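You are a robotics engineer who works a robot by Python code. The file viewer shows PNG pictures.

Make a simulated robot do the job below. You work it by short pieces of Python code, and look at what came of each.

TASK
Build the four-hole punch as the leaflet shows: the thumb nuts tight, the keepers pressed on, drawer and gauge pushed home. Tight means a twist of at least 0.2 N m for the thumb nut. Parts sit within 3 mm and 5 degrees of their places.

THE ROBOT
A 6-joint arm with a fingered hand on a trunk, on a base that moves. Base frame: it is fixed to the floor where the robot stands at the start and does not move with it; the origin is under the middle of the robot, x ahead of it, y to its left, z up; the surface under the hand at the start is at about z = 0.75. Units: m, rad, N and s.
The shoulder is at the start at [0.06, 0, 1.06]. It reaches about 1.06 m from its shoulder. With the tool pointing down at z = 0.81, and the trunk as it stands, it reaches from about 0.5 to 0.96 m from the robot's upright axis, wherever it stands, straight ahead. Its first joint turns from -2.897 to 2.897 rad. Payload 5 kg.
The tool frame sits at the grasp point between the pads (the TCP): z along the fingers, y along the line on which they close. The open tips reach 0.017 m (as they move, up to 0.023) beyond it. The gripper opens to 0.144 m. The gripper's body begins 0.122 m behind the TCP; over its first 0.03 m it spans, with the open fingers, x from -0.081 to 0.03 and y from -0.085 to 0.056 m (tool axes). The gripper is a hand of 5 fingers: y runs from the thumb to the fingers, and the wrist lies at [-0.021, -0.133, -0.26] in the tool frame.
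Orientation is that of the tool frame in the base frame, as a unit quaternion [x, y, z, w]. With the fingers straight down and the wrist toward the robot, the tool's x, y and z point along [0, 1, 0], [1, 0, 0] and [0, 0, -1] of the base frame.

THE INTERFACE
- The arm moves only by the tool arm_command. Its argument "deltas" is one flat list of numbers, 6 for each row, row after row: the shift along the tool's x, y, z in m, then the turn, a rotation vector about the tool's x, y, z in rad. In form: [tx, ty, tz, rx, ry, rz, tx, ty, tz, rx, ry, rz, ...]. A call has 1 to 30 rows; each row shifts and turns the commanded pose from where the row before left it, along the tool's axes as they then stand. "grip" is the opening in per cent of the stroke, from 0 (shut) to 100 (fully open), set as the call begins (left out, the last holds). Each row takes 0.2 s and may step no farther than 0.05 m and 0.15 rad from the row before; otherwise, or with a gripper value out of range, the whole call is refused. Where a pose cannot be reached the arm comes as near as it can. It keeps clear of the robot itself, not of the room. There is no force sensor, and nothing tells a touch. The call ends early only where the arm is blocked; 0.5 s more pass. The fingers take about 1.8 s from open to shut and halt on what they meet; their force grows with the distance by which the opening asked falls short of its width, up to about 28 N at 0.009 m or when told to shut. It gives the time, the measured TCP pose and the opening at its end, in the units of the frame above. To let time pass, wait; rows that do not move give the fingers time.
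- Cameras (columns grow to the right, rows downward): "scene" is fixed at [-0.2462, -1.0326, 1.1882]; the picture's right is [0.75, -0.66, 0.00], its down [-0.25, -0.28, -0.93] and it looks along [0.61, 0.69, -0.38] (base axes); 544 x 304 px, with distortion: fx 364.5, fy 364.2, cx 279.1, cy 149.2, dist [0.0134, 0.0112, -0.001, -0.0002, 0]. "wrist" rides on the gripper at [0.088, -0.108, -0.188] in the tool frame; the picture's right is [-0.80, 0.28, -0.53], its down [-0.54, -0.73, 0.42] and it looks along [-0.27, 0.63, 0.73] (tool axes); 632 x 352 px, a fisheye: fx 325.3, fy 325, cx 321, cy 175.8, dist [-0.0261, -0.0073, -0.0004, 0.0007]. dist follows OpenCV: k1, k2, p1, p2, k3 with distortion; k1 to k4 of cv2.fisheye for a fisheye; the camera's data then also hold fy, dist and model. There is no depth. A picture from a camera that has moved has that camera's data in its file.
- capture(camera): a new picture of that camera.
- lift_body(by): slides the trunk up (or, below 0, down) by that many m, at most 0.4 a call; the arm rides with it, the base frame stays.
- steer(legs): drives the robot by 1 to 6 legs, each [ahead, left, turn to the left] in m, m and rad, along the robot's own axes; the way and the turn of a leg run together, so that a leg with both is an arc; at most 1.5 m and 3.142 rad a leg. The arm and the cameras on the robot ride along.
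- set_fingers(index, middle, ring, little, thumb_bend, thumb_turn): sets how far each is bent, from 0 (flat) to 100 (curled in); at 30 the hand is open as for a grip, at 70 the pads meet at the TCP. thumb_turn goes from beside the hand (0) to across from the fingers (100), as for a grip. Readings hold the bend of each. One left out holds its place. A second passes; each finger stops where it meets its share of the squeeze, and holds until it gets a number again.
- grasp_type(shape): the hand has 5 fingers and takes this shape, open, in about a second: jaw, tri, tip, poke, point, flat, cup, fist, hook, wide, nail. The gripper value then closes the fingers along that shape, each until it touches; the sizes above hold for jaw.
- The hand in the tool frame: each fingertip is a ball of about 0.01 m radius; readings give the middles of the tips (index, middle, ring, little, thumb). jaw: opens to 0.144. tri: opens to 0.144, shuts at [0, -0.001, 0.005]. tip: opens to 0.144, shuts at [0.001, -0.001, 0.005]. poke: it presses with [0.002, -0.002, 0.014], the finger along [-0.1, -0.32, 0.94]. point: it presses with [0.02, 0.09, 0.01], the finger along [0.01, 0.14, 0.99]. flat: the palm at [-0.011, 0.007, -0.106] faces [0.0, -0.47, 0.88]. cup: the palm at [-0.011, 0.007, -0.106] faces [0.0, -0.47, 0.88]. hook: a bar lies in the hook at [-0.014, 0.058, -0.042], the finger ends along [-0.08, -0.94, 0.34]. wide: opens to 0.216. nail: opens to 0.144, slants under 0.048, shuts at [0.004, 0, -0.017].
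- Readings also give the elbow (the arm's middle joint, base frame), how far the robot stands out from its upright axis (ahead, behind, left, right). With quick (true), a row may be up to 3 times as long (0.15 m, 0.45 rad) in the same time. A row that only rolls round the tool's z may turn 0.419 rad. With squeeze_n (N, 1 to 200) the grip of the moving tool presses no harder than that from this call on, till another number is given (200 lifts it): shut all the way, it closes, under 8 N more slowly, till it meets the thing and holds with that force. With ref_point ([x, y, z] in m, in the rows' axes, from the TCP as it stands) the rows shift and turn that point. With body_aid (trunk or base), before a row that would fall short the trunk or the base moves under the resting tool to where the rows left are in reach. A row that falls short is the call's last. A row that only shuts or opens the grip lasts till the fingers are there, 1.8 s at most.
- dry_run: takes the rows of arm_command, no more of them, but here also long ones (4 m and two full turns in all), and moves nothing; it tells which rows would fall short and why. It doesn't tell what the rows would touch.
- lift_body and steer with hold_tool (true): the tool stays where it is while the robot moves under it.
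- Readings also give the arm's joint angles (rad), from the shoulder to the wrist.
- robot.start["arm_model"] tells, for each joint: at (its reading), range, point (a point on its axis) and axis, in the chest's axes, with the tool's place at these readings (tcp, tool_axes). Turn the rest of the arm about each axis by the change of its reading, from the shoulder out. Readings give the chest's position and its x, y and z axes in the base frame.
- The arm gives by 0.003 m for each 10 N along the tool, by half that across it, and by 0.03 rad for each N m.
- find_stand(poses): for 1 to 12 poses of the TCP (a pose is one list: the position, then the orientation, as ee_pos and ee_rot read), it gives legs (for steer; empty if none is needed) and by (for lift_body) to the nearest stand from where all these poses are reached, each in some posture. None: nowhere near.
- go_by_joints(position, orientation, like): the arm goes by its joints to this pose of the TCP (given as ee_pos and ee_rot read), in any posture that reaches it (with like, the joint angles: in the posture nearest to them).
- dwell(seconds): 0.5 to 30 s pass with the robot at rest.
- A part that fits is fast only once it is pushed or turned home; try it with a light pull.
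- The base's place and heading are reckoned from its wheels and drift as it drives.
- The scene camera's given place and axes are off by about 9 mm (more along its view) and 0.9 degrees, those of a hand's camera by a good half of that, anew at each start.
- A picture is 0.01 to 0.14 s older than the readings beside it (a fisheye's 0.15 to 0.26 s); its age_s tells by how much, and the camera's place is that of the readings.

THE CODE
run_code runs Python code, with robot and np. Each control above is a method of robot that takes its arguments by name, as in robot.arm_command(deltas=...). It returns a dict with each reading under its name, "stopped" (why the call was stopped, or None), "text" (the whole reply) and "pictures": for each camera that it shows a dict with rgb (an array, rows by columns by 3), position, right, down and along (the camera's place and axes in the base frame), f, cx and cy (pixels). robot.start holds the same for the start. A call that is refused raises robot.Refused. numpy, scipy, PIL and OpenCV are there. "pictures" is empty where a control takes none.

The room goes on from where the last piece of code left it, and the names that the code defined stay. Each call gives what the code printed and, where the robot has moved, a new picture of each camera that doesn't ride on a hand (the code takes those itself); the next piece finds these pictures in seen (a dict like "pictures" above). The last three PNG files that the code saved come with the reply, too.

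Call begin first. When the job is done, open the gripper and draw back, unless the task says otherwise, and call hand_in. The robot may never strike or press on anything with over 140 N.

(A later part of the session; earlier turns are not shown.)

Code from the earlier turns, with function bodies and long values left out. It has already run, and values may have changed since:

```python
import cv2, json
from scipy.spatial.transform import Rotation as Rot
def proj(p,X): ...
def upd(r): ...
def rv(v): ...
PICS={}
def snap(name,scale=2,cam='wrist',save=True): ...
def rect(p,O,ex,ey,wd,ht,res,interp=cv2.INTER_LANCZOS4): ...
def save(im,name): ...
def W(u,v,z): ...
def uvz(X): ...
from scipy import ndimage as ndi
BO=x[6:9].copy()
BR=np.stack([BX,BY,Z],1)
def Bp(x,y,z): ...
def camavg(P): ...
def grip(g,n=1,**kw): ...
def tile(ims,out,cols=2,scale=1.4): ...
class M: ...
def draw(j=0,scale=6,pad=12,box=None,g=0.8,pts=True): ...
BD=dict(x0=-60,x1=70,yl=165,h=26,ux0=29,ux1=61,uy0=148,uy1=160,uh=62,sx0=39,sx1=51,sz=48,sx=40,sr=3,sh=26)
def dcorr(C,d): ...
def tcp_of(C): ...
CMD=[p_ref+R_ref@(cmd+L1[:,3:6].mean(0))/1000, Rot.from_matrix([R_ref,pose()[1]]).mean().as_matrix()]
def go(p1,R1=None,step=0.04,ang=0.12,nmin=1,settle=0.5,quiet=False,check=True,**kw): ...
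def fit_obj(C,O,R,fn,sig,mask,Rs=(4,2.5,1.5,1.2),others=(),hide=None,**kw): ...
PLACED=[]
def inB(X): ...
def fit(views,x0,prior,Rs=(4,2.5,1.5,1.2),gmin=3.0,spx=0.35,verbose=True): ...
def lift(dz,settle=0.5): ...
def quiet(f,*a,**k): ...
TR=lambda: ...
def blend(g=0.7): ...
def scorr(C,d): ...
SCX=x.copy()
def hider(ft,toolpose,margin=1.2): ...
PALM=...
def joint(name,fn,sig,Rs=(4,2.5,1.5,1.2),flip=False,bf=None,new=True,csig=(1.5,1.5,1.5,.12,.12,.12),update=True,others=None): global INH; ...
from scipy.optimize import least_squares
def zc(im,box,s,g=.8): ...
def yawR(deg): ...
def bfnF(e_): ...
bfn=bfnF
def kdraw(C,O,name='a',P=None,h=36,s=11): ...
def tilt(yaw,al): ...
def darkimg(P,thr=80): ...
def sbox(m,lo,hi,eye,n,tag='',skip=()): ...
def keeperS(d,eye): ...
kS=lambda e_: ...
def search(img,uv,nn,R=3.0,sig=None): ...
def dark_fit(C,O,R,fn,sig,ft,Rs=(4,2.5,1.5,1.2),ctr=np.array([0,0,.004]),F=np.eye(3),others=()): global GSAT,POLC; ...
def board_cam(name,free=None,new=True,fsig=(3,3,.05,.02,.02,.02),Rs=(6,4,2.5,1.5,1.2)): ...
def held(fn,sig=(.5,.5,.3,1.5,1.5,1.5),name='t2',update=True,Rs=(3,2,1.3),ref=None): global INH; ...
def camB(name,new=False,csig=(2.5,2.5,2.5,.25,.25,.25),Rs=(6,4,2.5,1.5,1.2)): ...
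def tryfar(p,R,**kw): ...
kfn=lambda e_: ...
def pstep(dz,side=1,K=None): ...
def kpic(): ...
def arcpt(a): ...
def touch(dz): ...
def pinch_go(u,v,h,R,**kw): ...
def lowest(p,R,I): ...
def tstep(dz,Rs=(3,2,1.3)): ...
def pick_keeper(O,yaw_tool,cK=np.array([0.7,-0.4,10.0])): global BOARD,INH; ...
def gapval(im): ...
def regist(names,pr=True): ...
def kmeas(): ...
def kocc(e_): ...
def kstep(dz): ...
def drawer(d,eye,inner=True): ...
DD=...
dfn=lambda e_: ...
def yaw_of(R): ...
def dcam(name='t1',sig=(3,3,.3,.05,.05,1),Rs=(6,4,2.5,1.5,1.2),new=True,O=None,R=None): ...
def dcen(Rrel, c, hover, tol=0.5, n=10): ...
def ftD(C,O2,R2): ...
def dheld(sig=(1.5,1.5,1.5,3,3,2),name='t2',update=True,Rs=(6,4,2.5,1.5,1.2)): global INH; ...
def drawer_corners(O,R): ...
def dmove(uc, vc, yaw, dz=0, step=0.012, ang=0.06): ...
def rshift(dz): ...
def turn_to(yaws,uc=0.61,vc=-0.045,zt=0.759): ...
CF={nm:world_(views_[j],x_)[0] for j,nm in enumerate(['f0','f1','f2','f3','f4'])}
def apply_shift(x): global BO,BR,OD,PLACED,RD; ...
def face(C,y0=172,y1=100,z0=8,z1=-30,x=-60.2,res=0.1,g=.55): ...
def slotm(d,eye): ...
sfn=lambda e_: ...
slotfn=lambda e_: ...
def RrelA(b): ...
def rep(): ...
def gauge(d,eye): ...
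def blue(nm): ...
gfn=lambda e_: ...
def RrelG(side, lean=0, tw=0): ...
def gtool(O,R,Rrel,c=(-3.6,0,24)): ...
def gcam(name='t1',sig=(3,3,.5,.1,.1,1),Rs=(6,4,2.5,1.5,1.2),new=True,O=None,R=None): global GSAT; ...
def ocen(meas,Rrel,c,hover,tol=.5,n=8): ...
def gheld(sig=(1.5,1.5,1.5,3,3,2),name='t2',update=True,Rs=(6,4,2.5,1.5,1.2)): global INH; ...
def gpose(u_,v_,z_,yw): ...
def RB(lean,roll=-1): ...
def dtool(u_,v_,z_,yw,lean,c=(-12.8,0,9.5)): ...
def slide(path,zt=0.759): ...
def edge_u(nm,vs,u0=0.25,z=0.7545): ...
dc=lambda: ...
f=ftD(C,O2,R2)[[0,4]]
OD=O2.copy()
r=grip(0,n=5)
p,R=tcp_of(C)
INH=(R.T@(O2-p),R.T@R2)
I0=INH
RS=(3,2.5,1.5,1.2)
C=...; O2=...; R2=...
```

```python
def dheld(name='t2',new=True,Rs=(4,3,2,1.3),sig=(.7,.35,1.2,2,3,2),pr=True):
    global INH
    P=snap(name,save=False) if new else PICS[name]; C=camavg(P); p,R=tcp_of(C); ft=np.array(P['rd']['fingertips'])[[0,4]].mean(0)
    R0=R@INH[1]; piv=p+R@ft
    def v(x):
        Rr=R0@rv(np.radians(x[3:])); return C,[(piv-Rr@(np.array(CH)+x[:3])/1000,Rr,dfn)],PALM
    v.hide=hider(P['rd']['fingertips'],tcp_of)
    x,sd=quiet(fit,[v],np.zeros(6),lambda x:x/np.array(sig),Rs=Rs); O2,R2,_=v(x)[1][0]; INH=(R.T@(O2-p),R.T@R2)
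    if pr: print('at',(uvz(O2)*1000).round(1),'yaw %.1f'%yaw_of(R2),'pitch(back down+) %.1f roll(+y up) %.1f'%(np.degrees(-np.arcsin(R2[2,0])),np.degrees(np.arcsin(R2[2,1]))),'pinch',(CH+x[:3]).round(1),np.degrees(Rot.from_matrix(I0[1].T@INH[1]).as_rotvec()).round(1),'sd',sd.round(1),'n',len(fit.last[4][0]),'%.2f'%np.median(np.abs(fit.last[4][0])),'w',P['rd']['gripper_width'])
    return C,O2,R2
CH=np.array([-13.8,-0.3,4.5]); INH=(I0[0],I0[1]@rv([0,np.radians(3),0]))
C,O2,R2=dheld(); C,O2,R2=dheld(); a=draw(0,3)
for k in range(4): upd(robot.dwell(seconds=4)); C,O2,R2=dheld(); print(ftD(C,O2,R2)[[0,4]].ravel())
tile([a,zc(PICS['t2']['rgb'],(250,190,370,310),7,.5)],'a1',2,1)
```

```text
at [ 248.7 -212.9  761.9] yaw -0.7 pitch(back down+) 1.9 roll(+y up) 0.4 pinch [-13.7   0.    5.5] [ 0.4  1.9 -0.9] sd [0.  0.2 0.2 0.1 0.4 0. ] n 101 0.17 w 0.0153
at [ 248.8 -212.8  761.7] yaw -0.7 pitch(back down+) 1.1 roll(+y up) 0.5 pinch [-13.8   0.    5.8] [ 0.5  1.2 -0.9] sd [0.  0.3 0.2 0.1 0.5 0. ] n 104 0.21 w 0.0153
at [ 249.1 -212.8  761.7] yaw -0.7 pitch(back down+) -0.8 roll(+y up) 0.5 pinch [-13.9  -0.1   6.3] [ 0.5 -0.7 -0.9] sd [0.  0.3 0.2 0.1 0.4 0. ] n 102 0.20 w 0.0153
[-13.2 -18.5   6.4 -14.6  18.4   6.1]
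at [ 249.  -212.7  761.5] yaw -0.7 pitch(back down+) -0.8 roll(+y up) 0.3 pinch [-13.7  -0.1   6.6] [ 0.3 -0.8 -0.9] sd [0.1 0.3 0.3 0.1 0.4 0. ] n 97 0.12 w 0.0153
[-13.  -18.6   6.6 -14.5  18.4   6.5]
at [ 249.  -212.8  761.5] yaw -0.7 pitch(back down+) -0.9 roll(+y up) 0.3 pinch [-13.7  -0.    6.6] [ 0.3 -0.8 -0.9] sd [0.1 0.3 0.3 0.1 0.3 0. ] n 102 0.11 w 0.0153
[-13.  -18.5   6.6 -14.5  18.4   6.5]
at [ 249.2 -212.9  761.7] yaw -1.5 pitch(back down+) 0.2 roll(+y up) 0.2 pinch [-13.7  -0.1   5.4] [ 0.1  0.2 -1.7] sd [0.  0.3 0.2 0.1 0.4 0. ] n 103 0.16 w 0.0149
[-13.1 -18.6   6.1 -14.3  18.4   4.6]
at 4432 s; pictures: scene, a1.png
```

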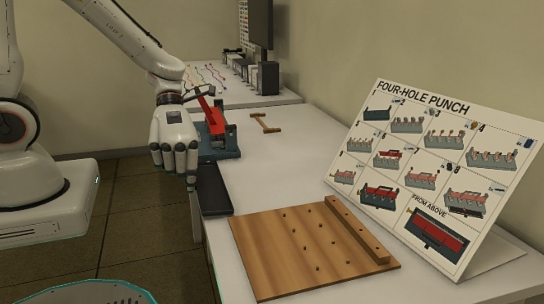

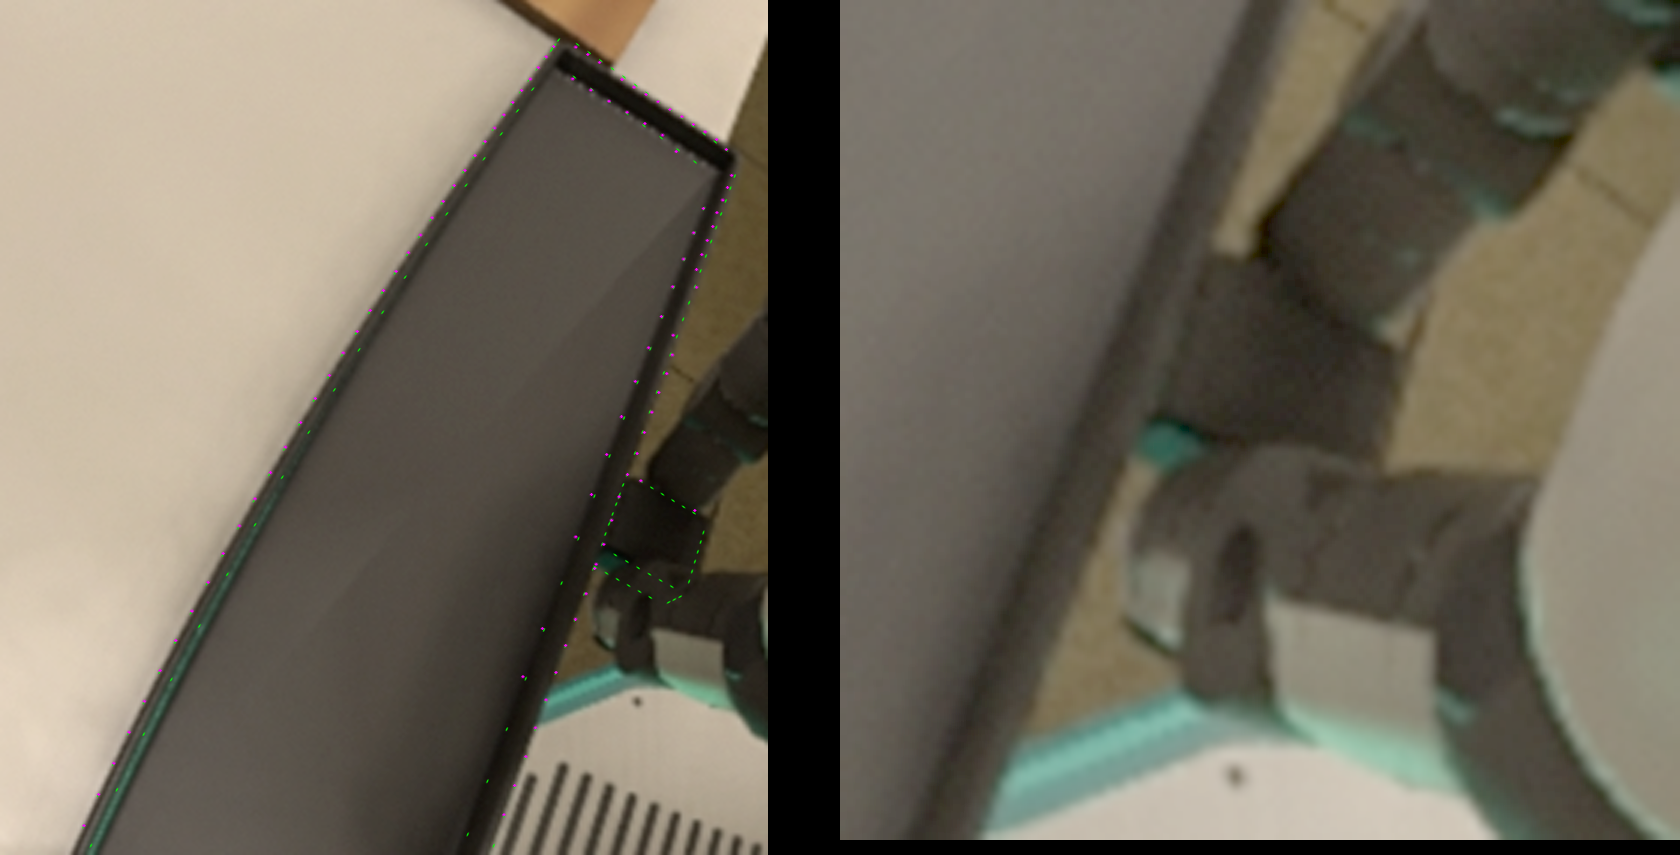

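```python
def endrect(C,O,R,y=-137.5,g=None,x0=-15,x1=90,z0=24,z1=-10,res=.1):
    im=rect(C,O+R@np.array([x0,y,z0])/1000,R[:,0],-R[:,2],(x1-x0)/1000,(z0-z1)/1000,res/1000,cv2.INTER_CUBIC); return im
def band(C,O,R,show=False):
    im=endrect(C,O,R); g=im.astype(np.float32).mean(2); zs=24-np.arange(g.shape[0])*.1; X=[];ZZ=[];ZT=[];ZB=[]
    for x in np.arange(10,63,4.):
        c=int((x+15)/.1); pr=g[:,c-20:c+20].mean(1); m=(zs<13)&(zs>-1); i=np.where(m)[0][pr[m].argmin()]; lo=pr[i]
        up=pr[max(i-90,0):i].max(); dn=pr[i:i+110].max(); th=lo+.5*(min(up,dn)-lo)
        a=i
        while a>0 and pr[a]<th: a-=1
        b=i
        while b<len(pr)-1 and pr[b]<th: b+=1
        X.append(x); ZT.append(zs[a]); ZB.append(zs[b])
    X=np.array(X); ZT=np.array(ZT); ZB=np.array(ZB); out=[]
    for Zs in (ZT,ZB):
        w_=np.ones(len(X))
        for it in range(4): k=np.polyfit(X-36,Zs,1,w=w_); r=Zs-np.polyval(k,X-36); w_=1/np.sqrt(1+(r/.3)**2)
        out+=[k[1],np.degrees(k[0]),np.median(np.abs(r))]
    band.im=(255*(im/255.)**.45).astype(np.uint8); return np.array(out)
ims=[]
# a1: white background, free fit
P=PICS['a1']; C=camavg(P); p,R=tcp_of(C); Ra=yawR(-1.1)@rv([0,np.radians(3),0]); O2,R2,x,sd=fit_obj(C,W(0.2754,-0.2115,0.7589),Ra,dfn,(1,.5,1,1,2,1),PALM,hide=hider(P['rd']['fingertips'],tcp_of),Rs=(3,2,1.3))
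print('a1',np.degrees(-np.arcsin(R2[2,0])),band(C,O2,R2).round(2)); ims.append(band.im)
C,O2,R2=dcam(new=False,sig=(2,2,.3,.05,.05,1),Rs=(3,2.5,1.5,1.2)); print('flat',uvz(O2),band(C,O2,R2).round(2)); ims.append(band.im)
C,O2,R2=dheld(new=False); print(band(C,O2,R2).round(2)); ims.append(band.im)
tile(ims,'a1',1,1)
```

```text
fit n [106] med|r| [0.07]
a1 0.9018261516229892 [10.28 -1.97  0.07  1.46 -1.14  0.12]
flat [ 0.25  -0.211  0.755] [10.48 -0.23  0.06  1.51  0.26  0.08]
at [ 249.2 -212.9  761.7] yaw -1.5 pitch(back down+) 0.2 roll(+y up) 0.1 pinch [-13.7  -0.1   5.3] [ 0.1  0.3 -1.7] sd [0.  0.3 0.2 0.1 0.4 0. ] n 102 0.17 w 0.0149
[10.58 -4.62  0.08  1.7  -4.26  0.05]
at 4432 s; pictures: a1.png
```

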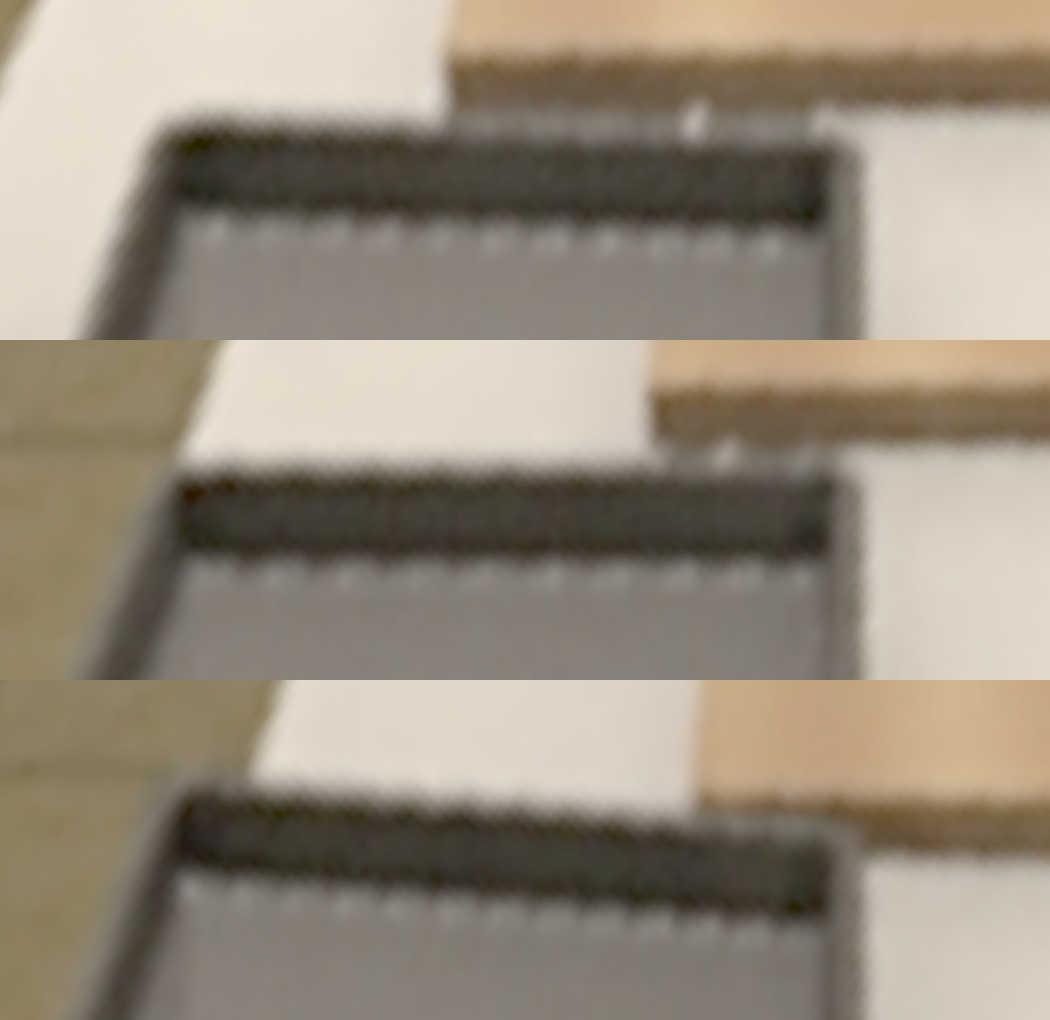

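```python
def drawer2(d,eye):
    m=drawer(d,eye,inner=False); m.tag=np.where(np.abs(m.P[:,1])>d['L']-.5,'off',m.tag); return m
dfn2=lambda e_:drawer2(DD,e_)
def dmeas(name='t2',new=True,punch=False,pr=True,sig=(.7,.3,.7,2,3,2),inslot=False):
    global INH
    P=snap(name,save=False) if new else PICS[name]; C=camavg(P)
    if punch: C=pcam(name)
    p,R=tcp_of(C); ft=np.array(P['rd']['fingertips'])[[0,4]].mean(0); piv=p+R@ft; R0=R@INH[1]
    def ps(x): Rr=R0@rv(np.radians(x[3:])); return piv-Rr@(np.array(CH)+x[:3])/1000,Rr
    def v(x): return C,[(*ps(x),dfn2)],PALM
    v.hide=hider(P['rd']['fingertips'],tcp_of); x=np.zeros(6)
    for Rs in ((4,),(2.5,),(1.5,1.2)):
        O,Rr=ps(x); b=band(C,O,Rr); zc_=(b[0]+b[3])/2; sl=np.tan(np.radians((b[1]+b[4])/2))
        q=proj(C,O+np.array([[xx,-137.5,zc_+sl*(xx-36)] for xx in (12,60)])@Rr.T/1000); t=q[1]-q[0]; nn=np.array([-t[1],t[0]])/np.linalg.norm(t)
        def prior(x):
            O,Rr=ps(x); m=proj(C,O+np.array([[xx,-137.5,6.0] for xx in (12,60)])@Rr.T/1000); return np.r_[x/np.array(sig),((m-q)@nn)/.05]
        x,sd=quiet(fit,[v],x,prior,Rs=Rs)
    O2,R2=ps(x); INH=(R.T@(O2-p),R.T@R2); b=band(C,O2,R2); dmeas.b=b; dmeas.c=CH+x[:3]
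    if pr:
        print('at',(uvz(O2)*1000).round(1),'yaw %.1f'%yaw_of(R2),'pitch(back down+) %.1f roll(+y up) %.2f'%(np.degrees(-np.arcsin(R2[2,0])),np.degrees(np.arcsin(R2[2,1]))),'pinch',(CH+x[:3]).round(1),'band',b[[0,3,1,4]].round(1),'n',len(fit.last[4][0]),'%.2f'%np.median(np.abs(fit.last[4][0])),'w',P['rd']['gripper_width'])
        if punch: print('    back corners R',inB(O2+R2@np.array([71.5,-140,0])/1000).round(1),'L',inB(O2+R2@np.array([71.5,140,0])/1000).round(1),'origin',inB(O2).round(1))
    return C,O2,R2
CH=np.array([-13.8,-0.2,3.6]); INH=(I0[0],I0[1]@rv([0,np.radians(4),0]))
for k in range(2): C,O2,R2=dmeas()
lift(0.006)
for k in range(3): C,O2,R2=dmeas(); upd(robot.dwell(seconds=3))
save(draw(0,3),'a1')
```

```text
at [ 248.5 -212.7  761.4] yaw -0.5 pitch(back down+) 3.9 roll(+y up) -1.22 pinch [-13.3  -0.1   4.8] band [10.5  1.5 -0.3  0.3] n 56 0.46 w 0.0149
at [ 248.6 -212.7  763. ] yaw -1.6 pitch(back down+) 4.7 roll(+y up) -0.60 pinch [-13.4  -0.3   2.9] band [10.4  1.5 -0.3  0.2] n 59 0.04 w 0.0149
at [ 248.7 -212.3  769.3] yaw -0.6 pitch(back down+) 5.5 roll(+y up) 0.09 pinch [-13.4  -0.3   3.1] band [10.5  1.5 -0.  -0.1] n 66 0.05 w 0.0161
at [ 248.7 -212.2  769.4] yaw -0.6 pitch(back down+) 5.5 roll(+y up) 0.06 pinch [-13.4  -0.3   3.1] band [10.5  1.5  0.   0.1] n 66 0.06 w 0.0161
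at [ 248.6 -212.2  769.3] yaw -0.6 pitch(back down+) 5.5 roll(+y up) 0.04 pinch [-13.4  -0.3   3.1] band [10.5  1.5 -0.  -0. ] n 66 0.07 w 0.0161
at 4443 s; pictures: scene, a1.png
```

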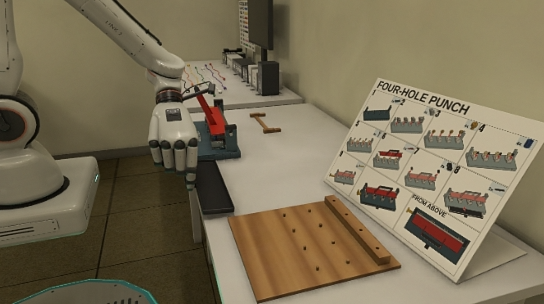

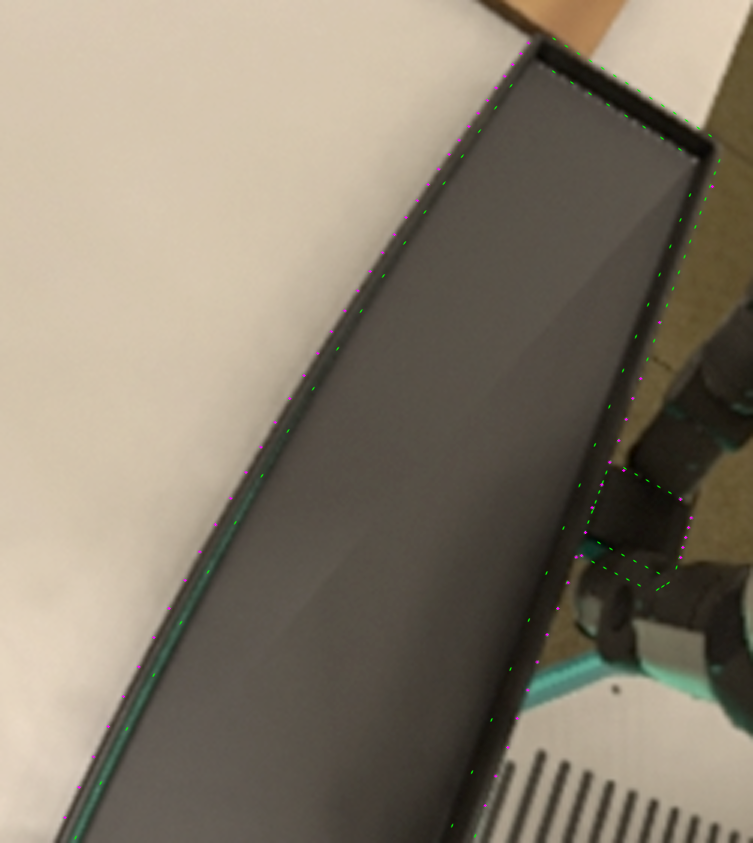

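```python
def dgo(u_,v_,z_,yw,dp=0,step=.012):
    # origin of the held drawer to (u,v,z), yaw yw ; dp: raise the back by this many degrees about the origin
    O=CMD[0]+CMD[1]@INH[0]; R=CMD[1]@INH[1]; dy=(yw-yaw_of(R)+180)%360-180; Rz=rv([0,0,np.radians(dy)]); Rd=rv(-np.radians(dp)*yawR(yw)[:,1])@Rz
    return go(W(u_,v_,z_)+Rd@(CMD[0]-O),Rd@CMD[1],step=step,ang=.04,quiet=True)
blend(1.0)
dgo(0.195,-0.212,0.771,-0.3); C,O2,R2=dmeas(); print(TR(),inB(O2+R2@np.array([71.5,140,0])/1000).round(1))
```

```text
at [ 195.5 -210.1  771.2] yaw -0.5 pitch(back down+) 5.7 roll(+y up) 0.12 pinch [-13.4  -0.2   3.1] band [10.5  1.5  0.1 -0. ] n 66 0.05 w 0.0161
[-0.37, 0.22] [ -66.1 -190.3  -12.2]
at 4445 s; pictures: scene
```

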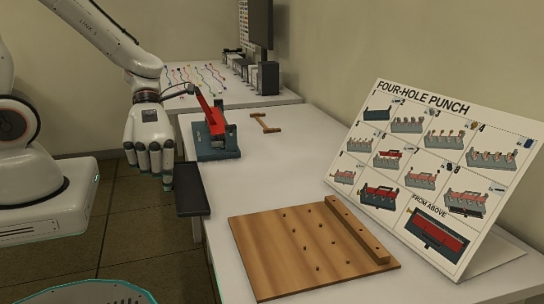

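```python
def pcam(name):
    return quiet(joint,name,None,None,new=False,csig=(1.5,1.5,1.5,.15,.15,.15),Rs=(4,2.5,1.5,1.2))
dgo(0.192,-0.10,0.771,-1.5,step=.015); C,O2,R2=dmeas(); print(inB(O2+R2@np.array([71.5,140,0])/1000).round(1),inB(O2+R2@np.array([71.5,0,0])/1000).round(1))
dgo(0.197,0.02,0.769,-3.0,dp=2,step=.015); C,O2,R2=dmeas(); print(inB(O2+R2@np.array([71.5,140,0])/1000).round(1),inB(O2+R2@np.array([71.5,-140,0])/1000).round(1))
t_=uvz(Bp(-140,0,-12)); dgo(t_[0],t_[1],t_[2],-3.26,dp=2,step=.015); C,O2,R2=dmeas(); a=draw(0,2,box=(0,0,632,352)); C,O2,R2=dmeas(new=False,punch=True); print(TR())
Cp=joint('t2',None,None,new=False,csig=(1.5,1.5,1.5,.15,.15,.15)); save(draw(0,2,box=(0,0,632,352)),'a1')
```

```text
at [191.8 -99.6 769.8] yaw -1.6 pitch(back down+) 7.0 roll(+y up) -0.24 pinch [-13.3  -0.3   3.2] band [10.6  1.4  0.1 -0. ] n 66 0.07 w 0.0162
[-73.7 -81.4 -16.2] [ -69.5 -221.3  -15.6]
at [197.4  21.8 769.8] yaw -2.5 pitch(back down+) 5.8 roll(+y up) -1.34 pinch [-12.9  -0.2   4.2] band [10.7  1.3  0.   0. ] n 59 0.08 w 0.0174
[-72.7  39.  -17.3] [ -68.5 -240.8  -10.8]
at [206.9 124.5 764.1] yaw -3.3 pitch(back down+) 3.8 roll(+y up) -1.16 pinch [-13.2  -0.2   4.2] band [10.5  1.5 -0.2  0.2] n 62 0.07 w 0.0174
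at [207.  123.4 763.8] yaw -3.3 pitch(back down+) 3.6 roll(+y up) -1.42 pinch [-13.2  -0.2   4.2] band [10.5  1.5 -0.2  0.2] n 62 0.07 w 0.0174
    back corners R [ -66.4 -139.7  -13.9] L [-66.8 140.1 -20.8] origin [-138.     0.2  -12.8]
[-0.37, 0.22]
fit n [141] med|r| [0.38]
cam corr [-0.32 -1.01 -0.33 -0.34 -0.12  0.07] sd [0.12 0.27 0.41]
at 4453 s; pictures: scene, a1.png
```

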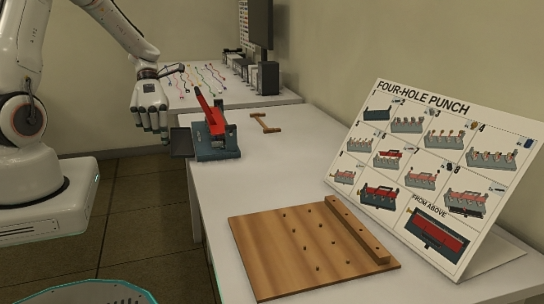

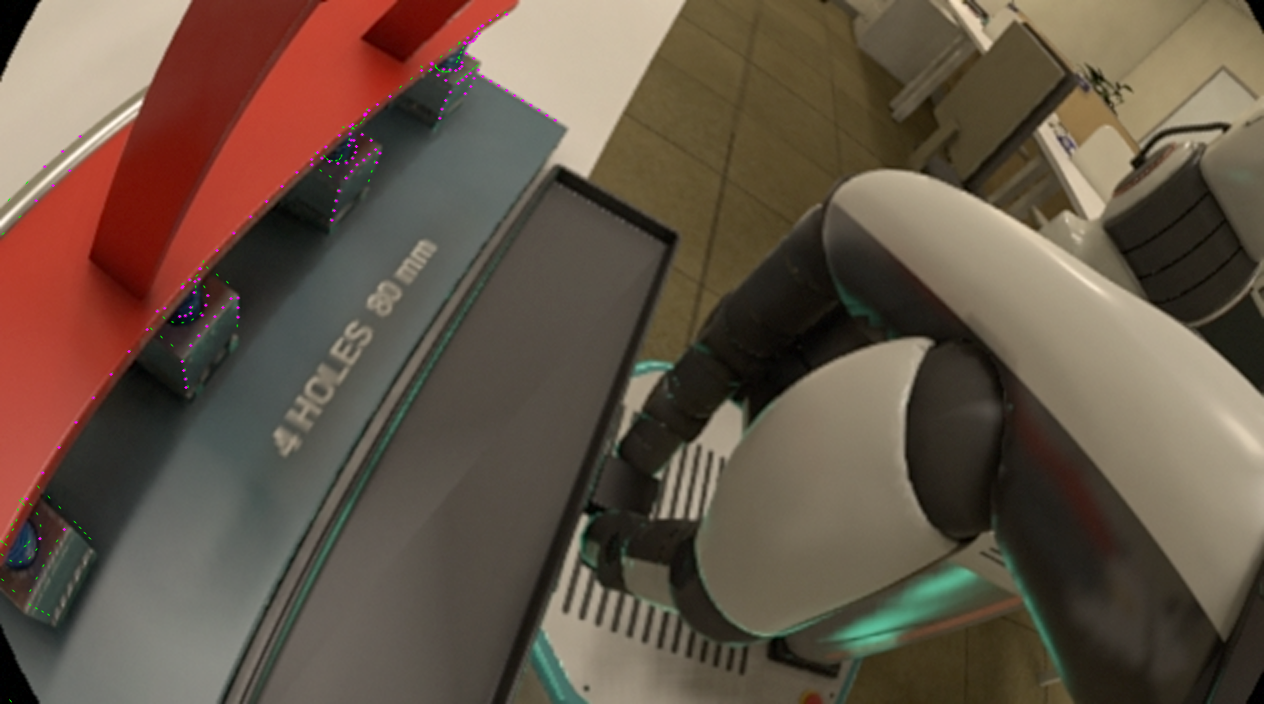

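```python
def frontm(eye):
    m=M(); m.seg((BD['x0']+.4,-BD['yl'],0),(BD['x0']+.4,BD['yl'],0),50,'f',.01); return m.done()
def pcam(name,pr=False,csig=(1.5,1.5,1.0,.15,.15,.15),Rs=(3,2,1.3)):
    P=PICS[name]; C0=camavg(P); im=P['rgb'].astype(int); red=ndi.binary_dilation((im[...,0]>1.6*im[...,1]+10)&(im[...,0]>50),iterations=3)
    h0=hider(P['rd']['fingertips'],tcp_of)
    def hide(C,Pw,uv,tag):
        a=np.clip(np.round(uv).astype(int),0,[631,351]); return h0(C,Pw,uv,tag)|red[a[:,1],a[:,0]]
    v=lambda x:(dcorr(C0,x),[(BO,BR,bfn),(BO,BR,frontm)]+PLACED[:4]+PLACED[16:],PALM); v.hide=hide
    x,sd=fit([v],np.zeros(6),lambda x:x/np.array(csig),Rs=Rs,verbose=pr)
    if pr: print('cam corr',x.round(2),'sd',sd.round(2))
    return v(x)[0]
C=pcam('t2',True); a=draw(0,2,box=(0,0,400,352)); C,O2,R2=dmeas(new=False,punch=True)
S=snap('s',cam='scene',save=False); S=scorr(S,SCX)
def sideview(S,O2,R2,s=16):
    c=proj(S,Bp(-85,-150,-10))[0].round().astype(int); box=(c[0]-24,c[1]-16,c[0]+24,c[1]+14); im=zc(S['rgb'],box,s,.5).copy()
    def ln(P3,col):
        q=(proj(S,P3)-box[:2]+.5)*s
        for a_,b_ in zip(q[:-1],q[1:]): cv2.line(im,tuple(a_.round().astype(int)),tuple(b_.round().astype(int)),col,1)
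    ln(O2+np.array([[0,-140,0],[71.5,-140,0],[71.5,-140,11],[0,-140,11],[0,-140,0]])@R2.T/1000,(0,255,0))
    ln(np.array([Bp(0,-165.4,0),Bp(-60.2,-165.4,0),Bp(-60.2,-165.4,-21.5),Bp(0,-165.4,-21.5)]),(255,0,255)); ln(np.array([Bp(-60.2,-100,-5),Bp(-60.2,-141,-5),Bp(-60.2,-141,-19),Bp(-60.2,-100,-19)]),(255,255,0))
    return im
tile([a,sideview(S,O2,R2)],'a1',2,1)
```

```text
fit n [131] med|r| [0.35]
cam corr [ 0.3  -3.5  -1.32 -0.33  0.12  0.04] sd [0.06 0.1  0.31 0.07 0.11 0.03]
at [208.6 121.4 762.7] yaw -3.3 pitch(back down+) 3.8 roll(+y up) -1.52 pinch [-13.2  -0.2   4.2] band [10.5  1.5 -0.2  0.2] n 62 0.07 w 0.0174
    back corners R [ -64.8 -141.7  -14.9] L [-65.1 138.1 -22.4] origin [-136.3   -1.8  -13.9]
at 4453 s; pictures: a1.png
```

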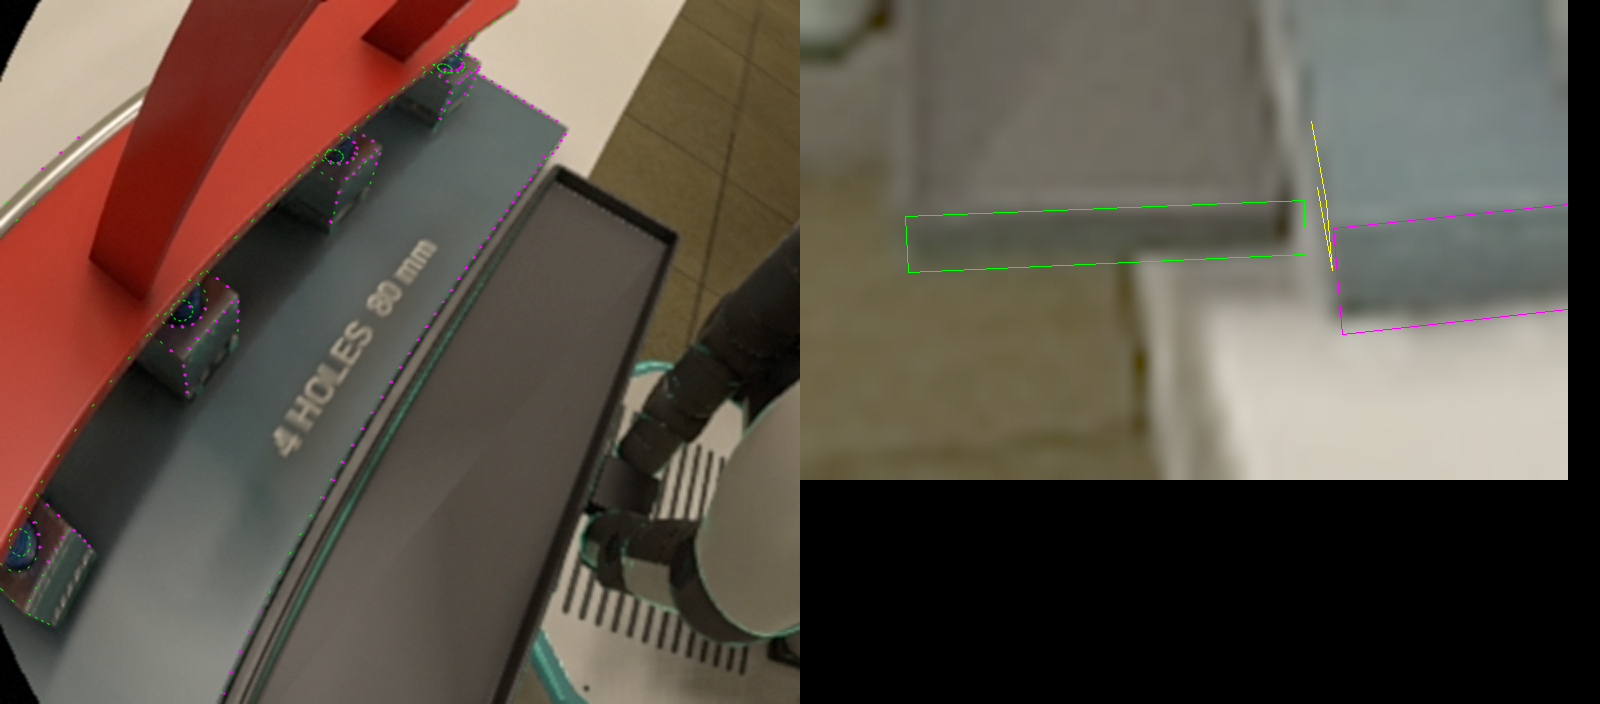

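```python
def deck(C,y0=65,y1=-65,x0=-22,x1=-64,res=.15):
    return rect(C,Bp(x0,y0,0),-BR[:,1],-BR[:,0],(y0-y1)/1000,(x0-x1)/1000,res/1000,cv2.INTER_CUBIC)
Ck=camavg(PICS['t2']); ims=[deck(CF[n]) for n in ('f0','f1','f4')]+[deck(Ck)]
tile([(255*(i/255.)**.7).astype(np.uint8) for i in ims],'a1',1,1)
def hp(im): g=im.astype(np.float32).mean(2); return ndi.gaussian_filter(g,3)-ndi.gaussian_filter(g,25)
ref=hp(ims[3])
for n,im,(ya,yb) in zip(('f0','f1','f4'),ims,((55,0),(55,20),(55,-10))):
    a,b=int((65-ya)/.15),int((65-yb)/.15); T=hp(im)[70:210,a:b]; r=cv2.matchTemplate(ref,T,cv2.TM_CCOEFF_NORMED); i,j=np.unravel_index(r.argmax(),r.shape); print(n,r.max().round(2),'current appears shifted by dx %.2f dy %.2f'%(-(i-70)*.15,-(j-a)*.15))
```

```text
f0 0.77 current appears shifted by dx -2.10 dy 1.65
f1 0.8 current appears shifted by dx -1.80 dy 2.10
f4 0.81 current appears shifted by dx -1.80 dy 1.95
at 4453 s; pictures: a1.png
```

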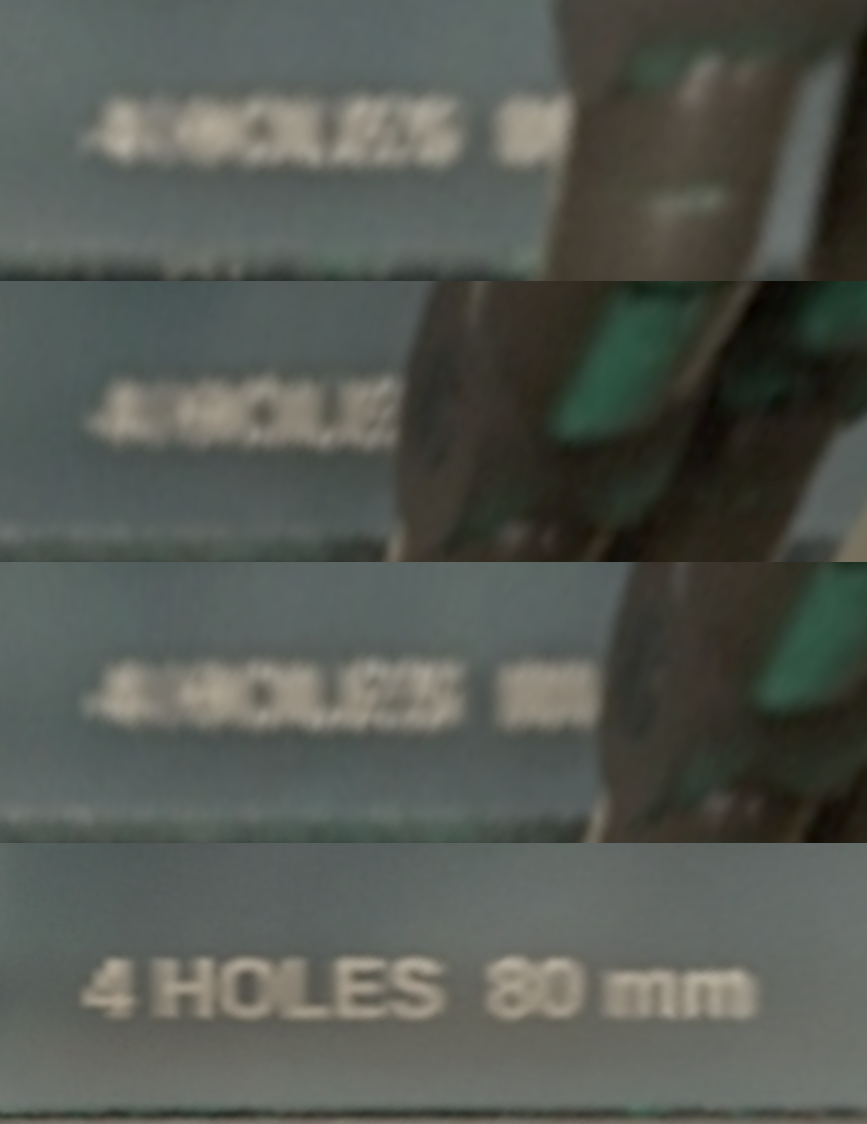

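```python
def shiftcam(C,d): Q=dict(C); Q['position']=C['position']+BR@np.array(d)/1000; return Q
def Bcorr(C,x):
    Q=dict(C); Rd=BR@rv(np.radians(x[3:6]))@BR.T; piv=Bp(-45,0,0); Q['position']=piv+Rd@(C['position']-piv)+BR@x[:3]/1000
    for k in('right','down','along'): Q[k]=Rd@C[k]
    return Q
def sub(r):
    i,j=np.unravel_index(r.argmax(),r.shape); f=lambda a,b,c:.5*(a-c)/(a-2*b+c)
    return i+(f(*r[i-1:i+2,j]) if 0<i<r.shape[0]-1 else 0),j+(f(*r[i,j-1:j+2]) if 0<j<r.shape[1]-1 else 0)
TXT=hp(deck(shiftcam(Ck,(2.0,-2.0,0))))
def pcam(name,pr=False,sig=(3,3,.7,.15,.15,.2)):
    P=PICS[name]; C0=camavg(P); x=np.array([2.,-2,0,0,0,0]); img=P['rgb'].astype(np.float32)
    for it in range(3):
        C=Bcorr(C0,x); cur=hp(deck(C)); X=[];Q=[]
        for ya,yb in ((54,16),(16,-18),(-18,-54)):
            a,b=int((65-ya)/.15),int((65-yb)/.15); r=cv2.matchTemplate(cur,TXT[80:190,a:b],cv2.TM_CCOEFF_NORMED); r[:,:max(a-60,0)]=-1; r[:,a+60:]=-1; i,j=sub(r)
            if r.max()>.6: X.append(Bp(-42,(ya+yb)/2,0)); Q.append(proj(C,Bp(-42-(i-80)*.15,(ya+yb)/2-(j-a)*.15,0))[0])
        X=np.array(X); Q=np.array(Q)
        E=np.array([Bp(xx,-165.4,0) for xx in np.linspace(-55,-8,12)]); uv=proj(C,E); t=proj(C,E+BR[:,0]*1e-4)-uv; t/=np.linalg.norm(t,axis=1)[:,None]; nn=np.c_[-t[:,1],t[:,0]]
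        off,g=search(img,uv,nn,2.5); ok=(g>15)&(uv[:,1]>4); E,qe,nn=E[ok],(uv+off[:,None]*nn)[ok],nn[ok]
        E2=np.array([Bp(-60.2,yy,0) for yy in np.linspace(-162,-145,5)]); uv=proj(C,E2); t=proj(C,E2+BR[:,1]*1e-4)-uv; t/=np.linalg.norm(t,axis=1)[:,None]; n2=np.c_[-t[:,1],t[:,0]]
        def res(x):
            C=Bcorr(C0,x); return np.r_[((proj(C,X)-Q)/.15).ravel(),((proj(C,E)-qe)*nn).sum(1)/.3,x/np.array(sig)]
        s_=least_squares(res,x,diff_step=None,x_scale=[1,1,1,.2,.2,.2]); x=s_.x
    if pr: print('pcam',x.round(2),'n',len(X),len(E),'rms',np.sqrt(np.mean(s_.fun**2)).round(2))
    pcam.x=x; return Bcorr(C0,x)
C=pcam('t2',True)
for k in range(2):
    im=deck(C).astype(np.float32).mean(2); pr_=hp(deck(C))[110:180].max(0); on=np.where(pr_>12)[0]; yc=65-(on[0]+on[-1])/2*.15; print('text centre',yc)
    TXT=hp(deck(shiftcam(C,(0,-yc,0)))); C=pcam('t2',True)
C,O2,R2=dmeas(new=False,punch=True)
save((255*(rect(C,Bp(-40,-100,0),-BR[:,1],-BR[:,0],.08,.04,.0001)/255.)**.6).astype(np.uint8),'a1')
```

```text
pcam [ 1.98 -1.94  0.12 -0.1   0.   -0.01] n 3 12 rms 0.31
text centre 0.2750000000000057
pcam [ 1.96 -2.15  0.24 -0.02  0.01  0.01] n 3 12 rms 0.24
text centre -0.024999999999991473
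pcam [ 1.96 -2.13  0.22 -0.03  0.01  0.01] n 3 12 rms 0.25
at [208.7 122.3 764.3] yaw -3.3 pitch(back down+) 3.9 roll(+y up) -1.23 pinch [-13.2  -0.3   4.2] band [10.5  1.5 -0.2  0.2] n 63 0.06 w 0.0174
    back corners R [ -64.8 -140.8  -14.2] L [-64.9 139.  -20.2] origin [-136.2   -0.8  -12.4]
at 4453 s; pictures: a1.png
```

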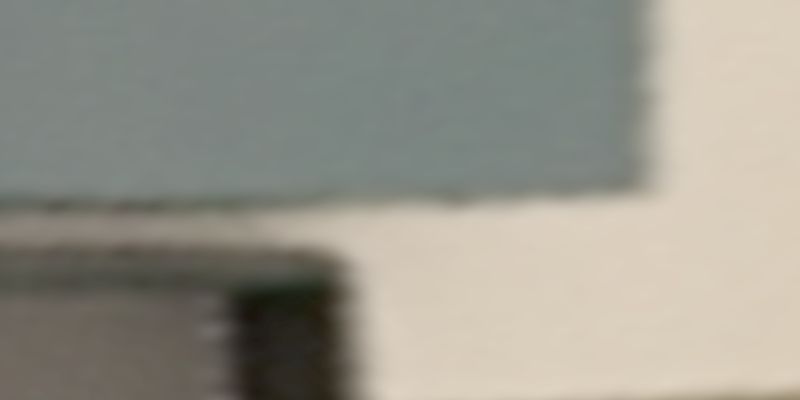

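```python
RC=np.array([71.5,-140,0.])
def dtarget(c,yaw,pitch,roll=0):
    Rt_=BR@rv([0,0,np.radians(yaw)])@rv([0,np.radians(pitch),0])@rv([np.radians(roll),0,0]); return Bp(*c)-Rt_@RC/1000,Rt_
def dstep(c,yaw,pitch,roll=0,g=1.0,state=None,rmin=0.25,step=.01):
    C,O,R=state; Ot,Rt_=dtarget(c,yaw,pitch,roll); a=O+R@RC/1000; er=Bp(*c)-a; w_=Rot.from_matrix(Rt_@R.T).as_rotvec()
    if np.degrees(np.linalg.norm(w_))<rmin: w_=w_*0
    p,Rr=tcp_of(C); Rd=rv(w_*g); d=(a+g*er+Rd@(p-a))-p
    if np.linalg.norm(d)<0.0012 and np.linalg.norm(w_)<0.005: go(CMD[0]-BR[:,0]*0.002,quiet=True,settle=0); d=d+BR[:,0]*0.002
    go(CMD[0]+d,Rd@CMD[1],step=step,ang=.03,quiet=True)
    return dmeas(punch=True)
st=(C,O2,R2)
st=dstep((-65,-139,-17.2),2.5,2.5,state=st); print(pcam.x.round(2))
st=dstep((-64.5,-139,-17.2),2.5,2.5,state=st,g=.8); print(pcam.x.round(2),TR())
```

```text
at [201.8 121.3 763.1] yaw -0.9 pitch(back down+) 3.3 roll(+y up) -0.49 pinch [-13.1  -0.2   4.4] band [10.5  1.5 -0.1  0.1] n 63 0.06 w 0.017
    back corners R [ -65.8 -139.   -16.5] L [-77.6 140.5 -18.9] origin [-143.1   -2.2  -13.6]
[ 2.89 -1.11  0.04 -0.01 -0.02  0.02]
at [202.4 122.  762.3] yaw -0.9 pitch(back down+) 2.8 roll(+y up) -0.22 pinch [-13.   -0.4   4.3] band [10.5  1.5 -0.1  0.1] n 65 0.04 w 0.017
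    back corners R [ -65.3 -138.3  -17.2] L [-77.  141.2 -18.3] origin [-142.5   -1.5  -14.3]
[ 1.51 -1.04  0.1  -0.    0.    0.  ] [-0.37, 0.22]
at 4455 s; pictures: scene
```

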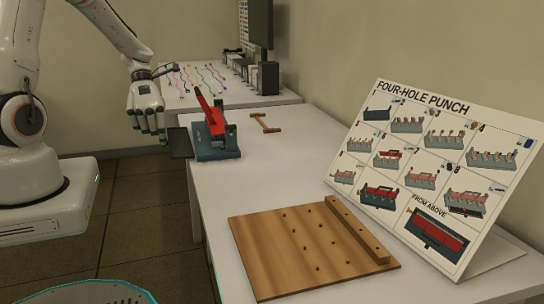

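```python
st=dstep((-57.3,-139.0,-17.2),2.4,2.8,roll=-0.1,state=st,step=.004); print(pcam.x.round(2))
save(zc(PICS['t2']['rgb'],(200,40,360,160),7,.6),'a1')
```

```text
at [210.2 121.7 763.2] yaw -1.0 pitch(back down+) 4.8 roll(+y up) 0.27 pinch [-13.1  -0.3   3.2] band [10.5  1.5 -0.2  0.2] n 66 0.40 w 0.0181
    back corners R [ -58.  -138.3  -20.1] L [-68.9 141.3 -18.8] origin [-134.7   -1.3  -13.5]
[ 2.36 -1.47 -0.18  0.01  0.01  0.02]
at 4457 s; pictures: scene, a1.png
```

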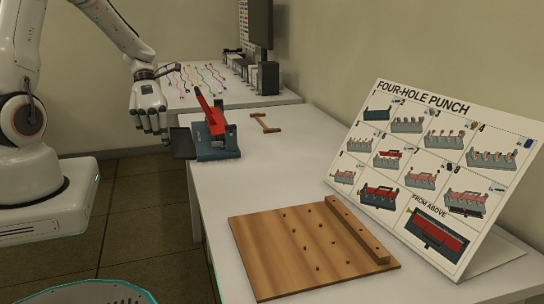

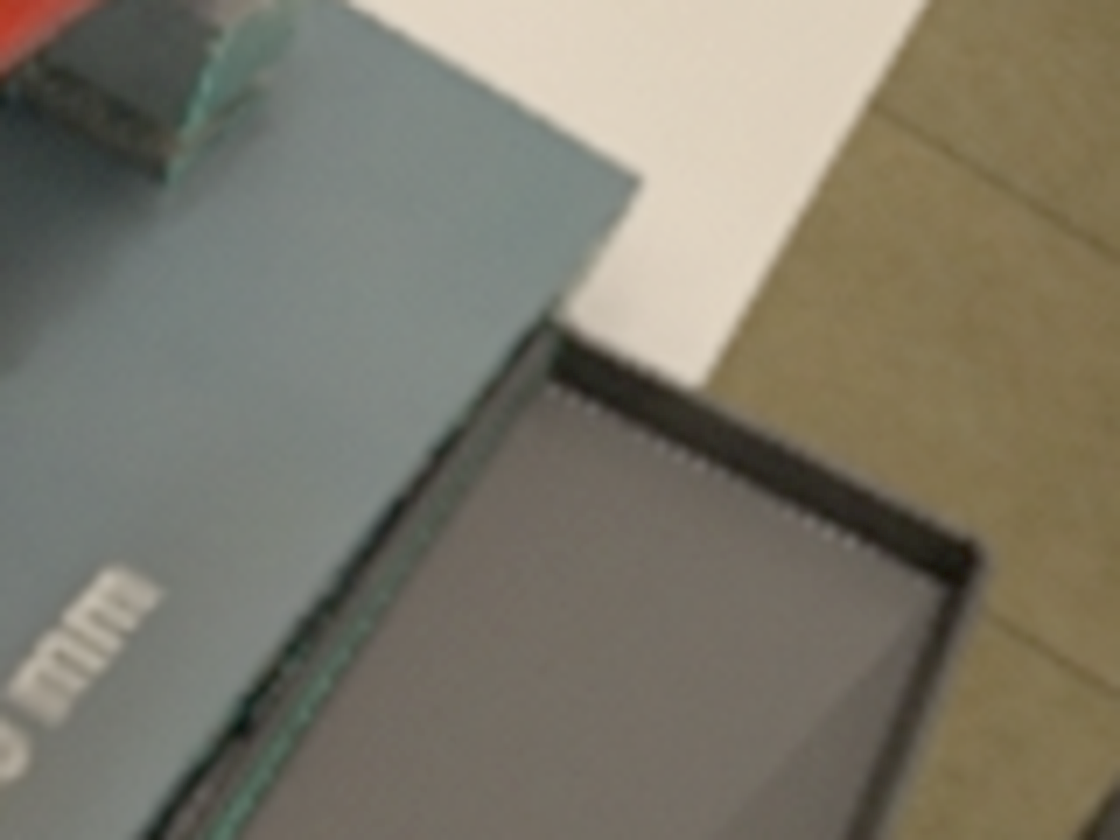

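```python
def bandx(C,O,R):
    im=endrect(C,O,R); g=im.astype(np.float32).mean(2); xs=-15+np.arange(g.shape[1])*.1
    pr=ndi.gaussian_filter1d(g[int((24-9.5)/.1):int((24-7)/.1)].mean(0),4); d=np.gradient(pr)
    m=(xs>-5)&(xs<6); a=xs[m][d[m].argmin()]; m=(xs>63)&(xs<73); b=xs[m][d[m].argmax()]; return a,b
C,O2,R2=st; print(bandx(C,O2,R2)); band(C,O2,R2); a=band.im.copy(); b=draw(0,3)
Cf,Of,Rf=dcam(new=False,sig=(2,2,.3,.05,.05,1),Rs=(3,2.5,1.5,1.2),O=W(0.2496,-0.211,0.7548),R=yawR(0.3)); print('flat',bandx(Cf,Of,Rf))
S=scorr(snap('s',cam='scene',save=False),SCX)
tile([b,sideview(S,O2,R2)],'a1',2,1); save(a,'a2')
```

```text
(np.float64(-0.6999999999999993), np.float64(70.60000000000001))
flat (np.float64(1.6000000000000014), np.float64(71.5))
at 4457 s; pictures: a1.png, a2.png
```

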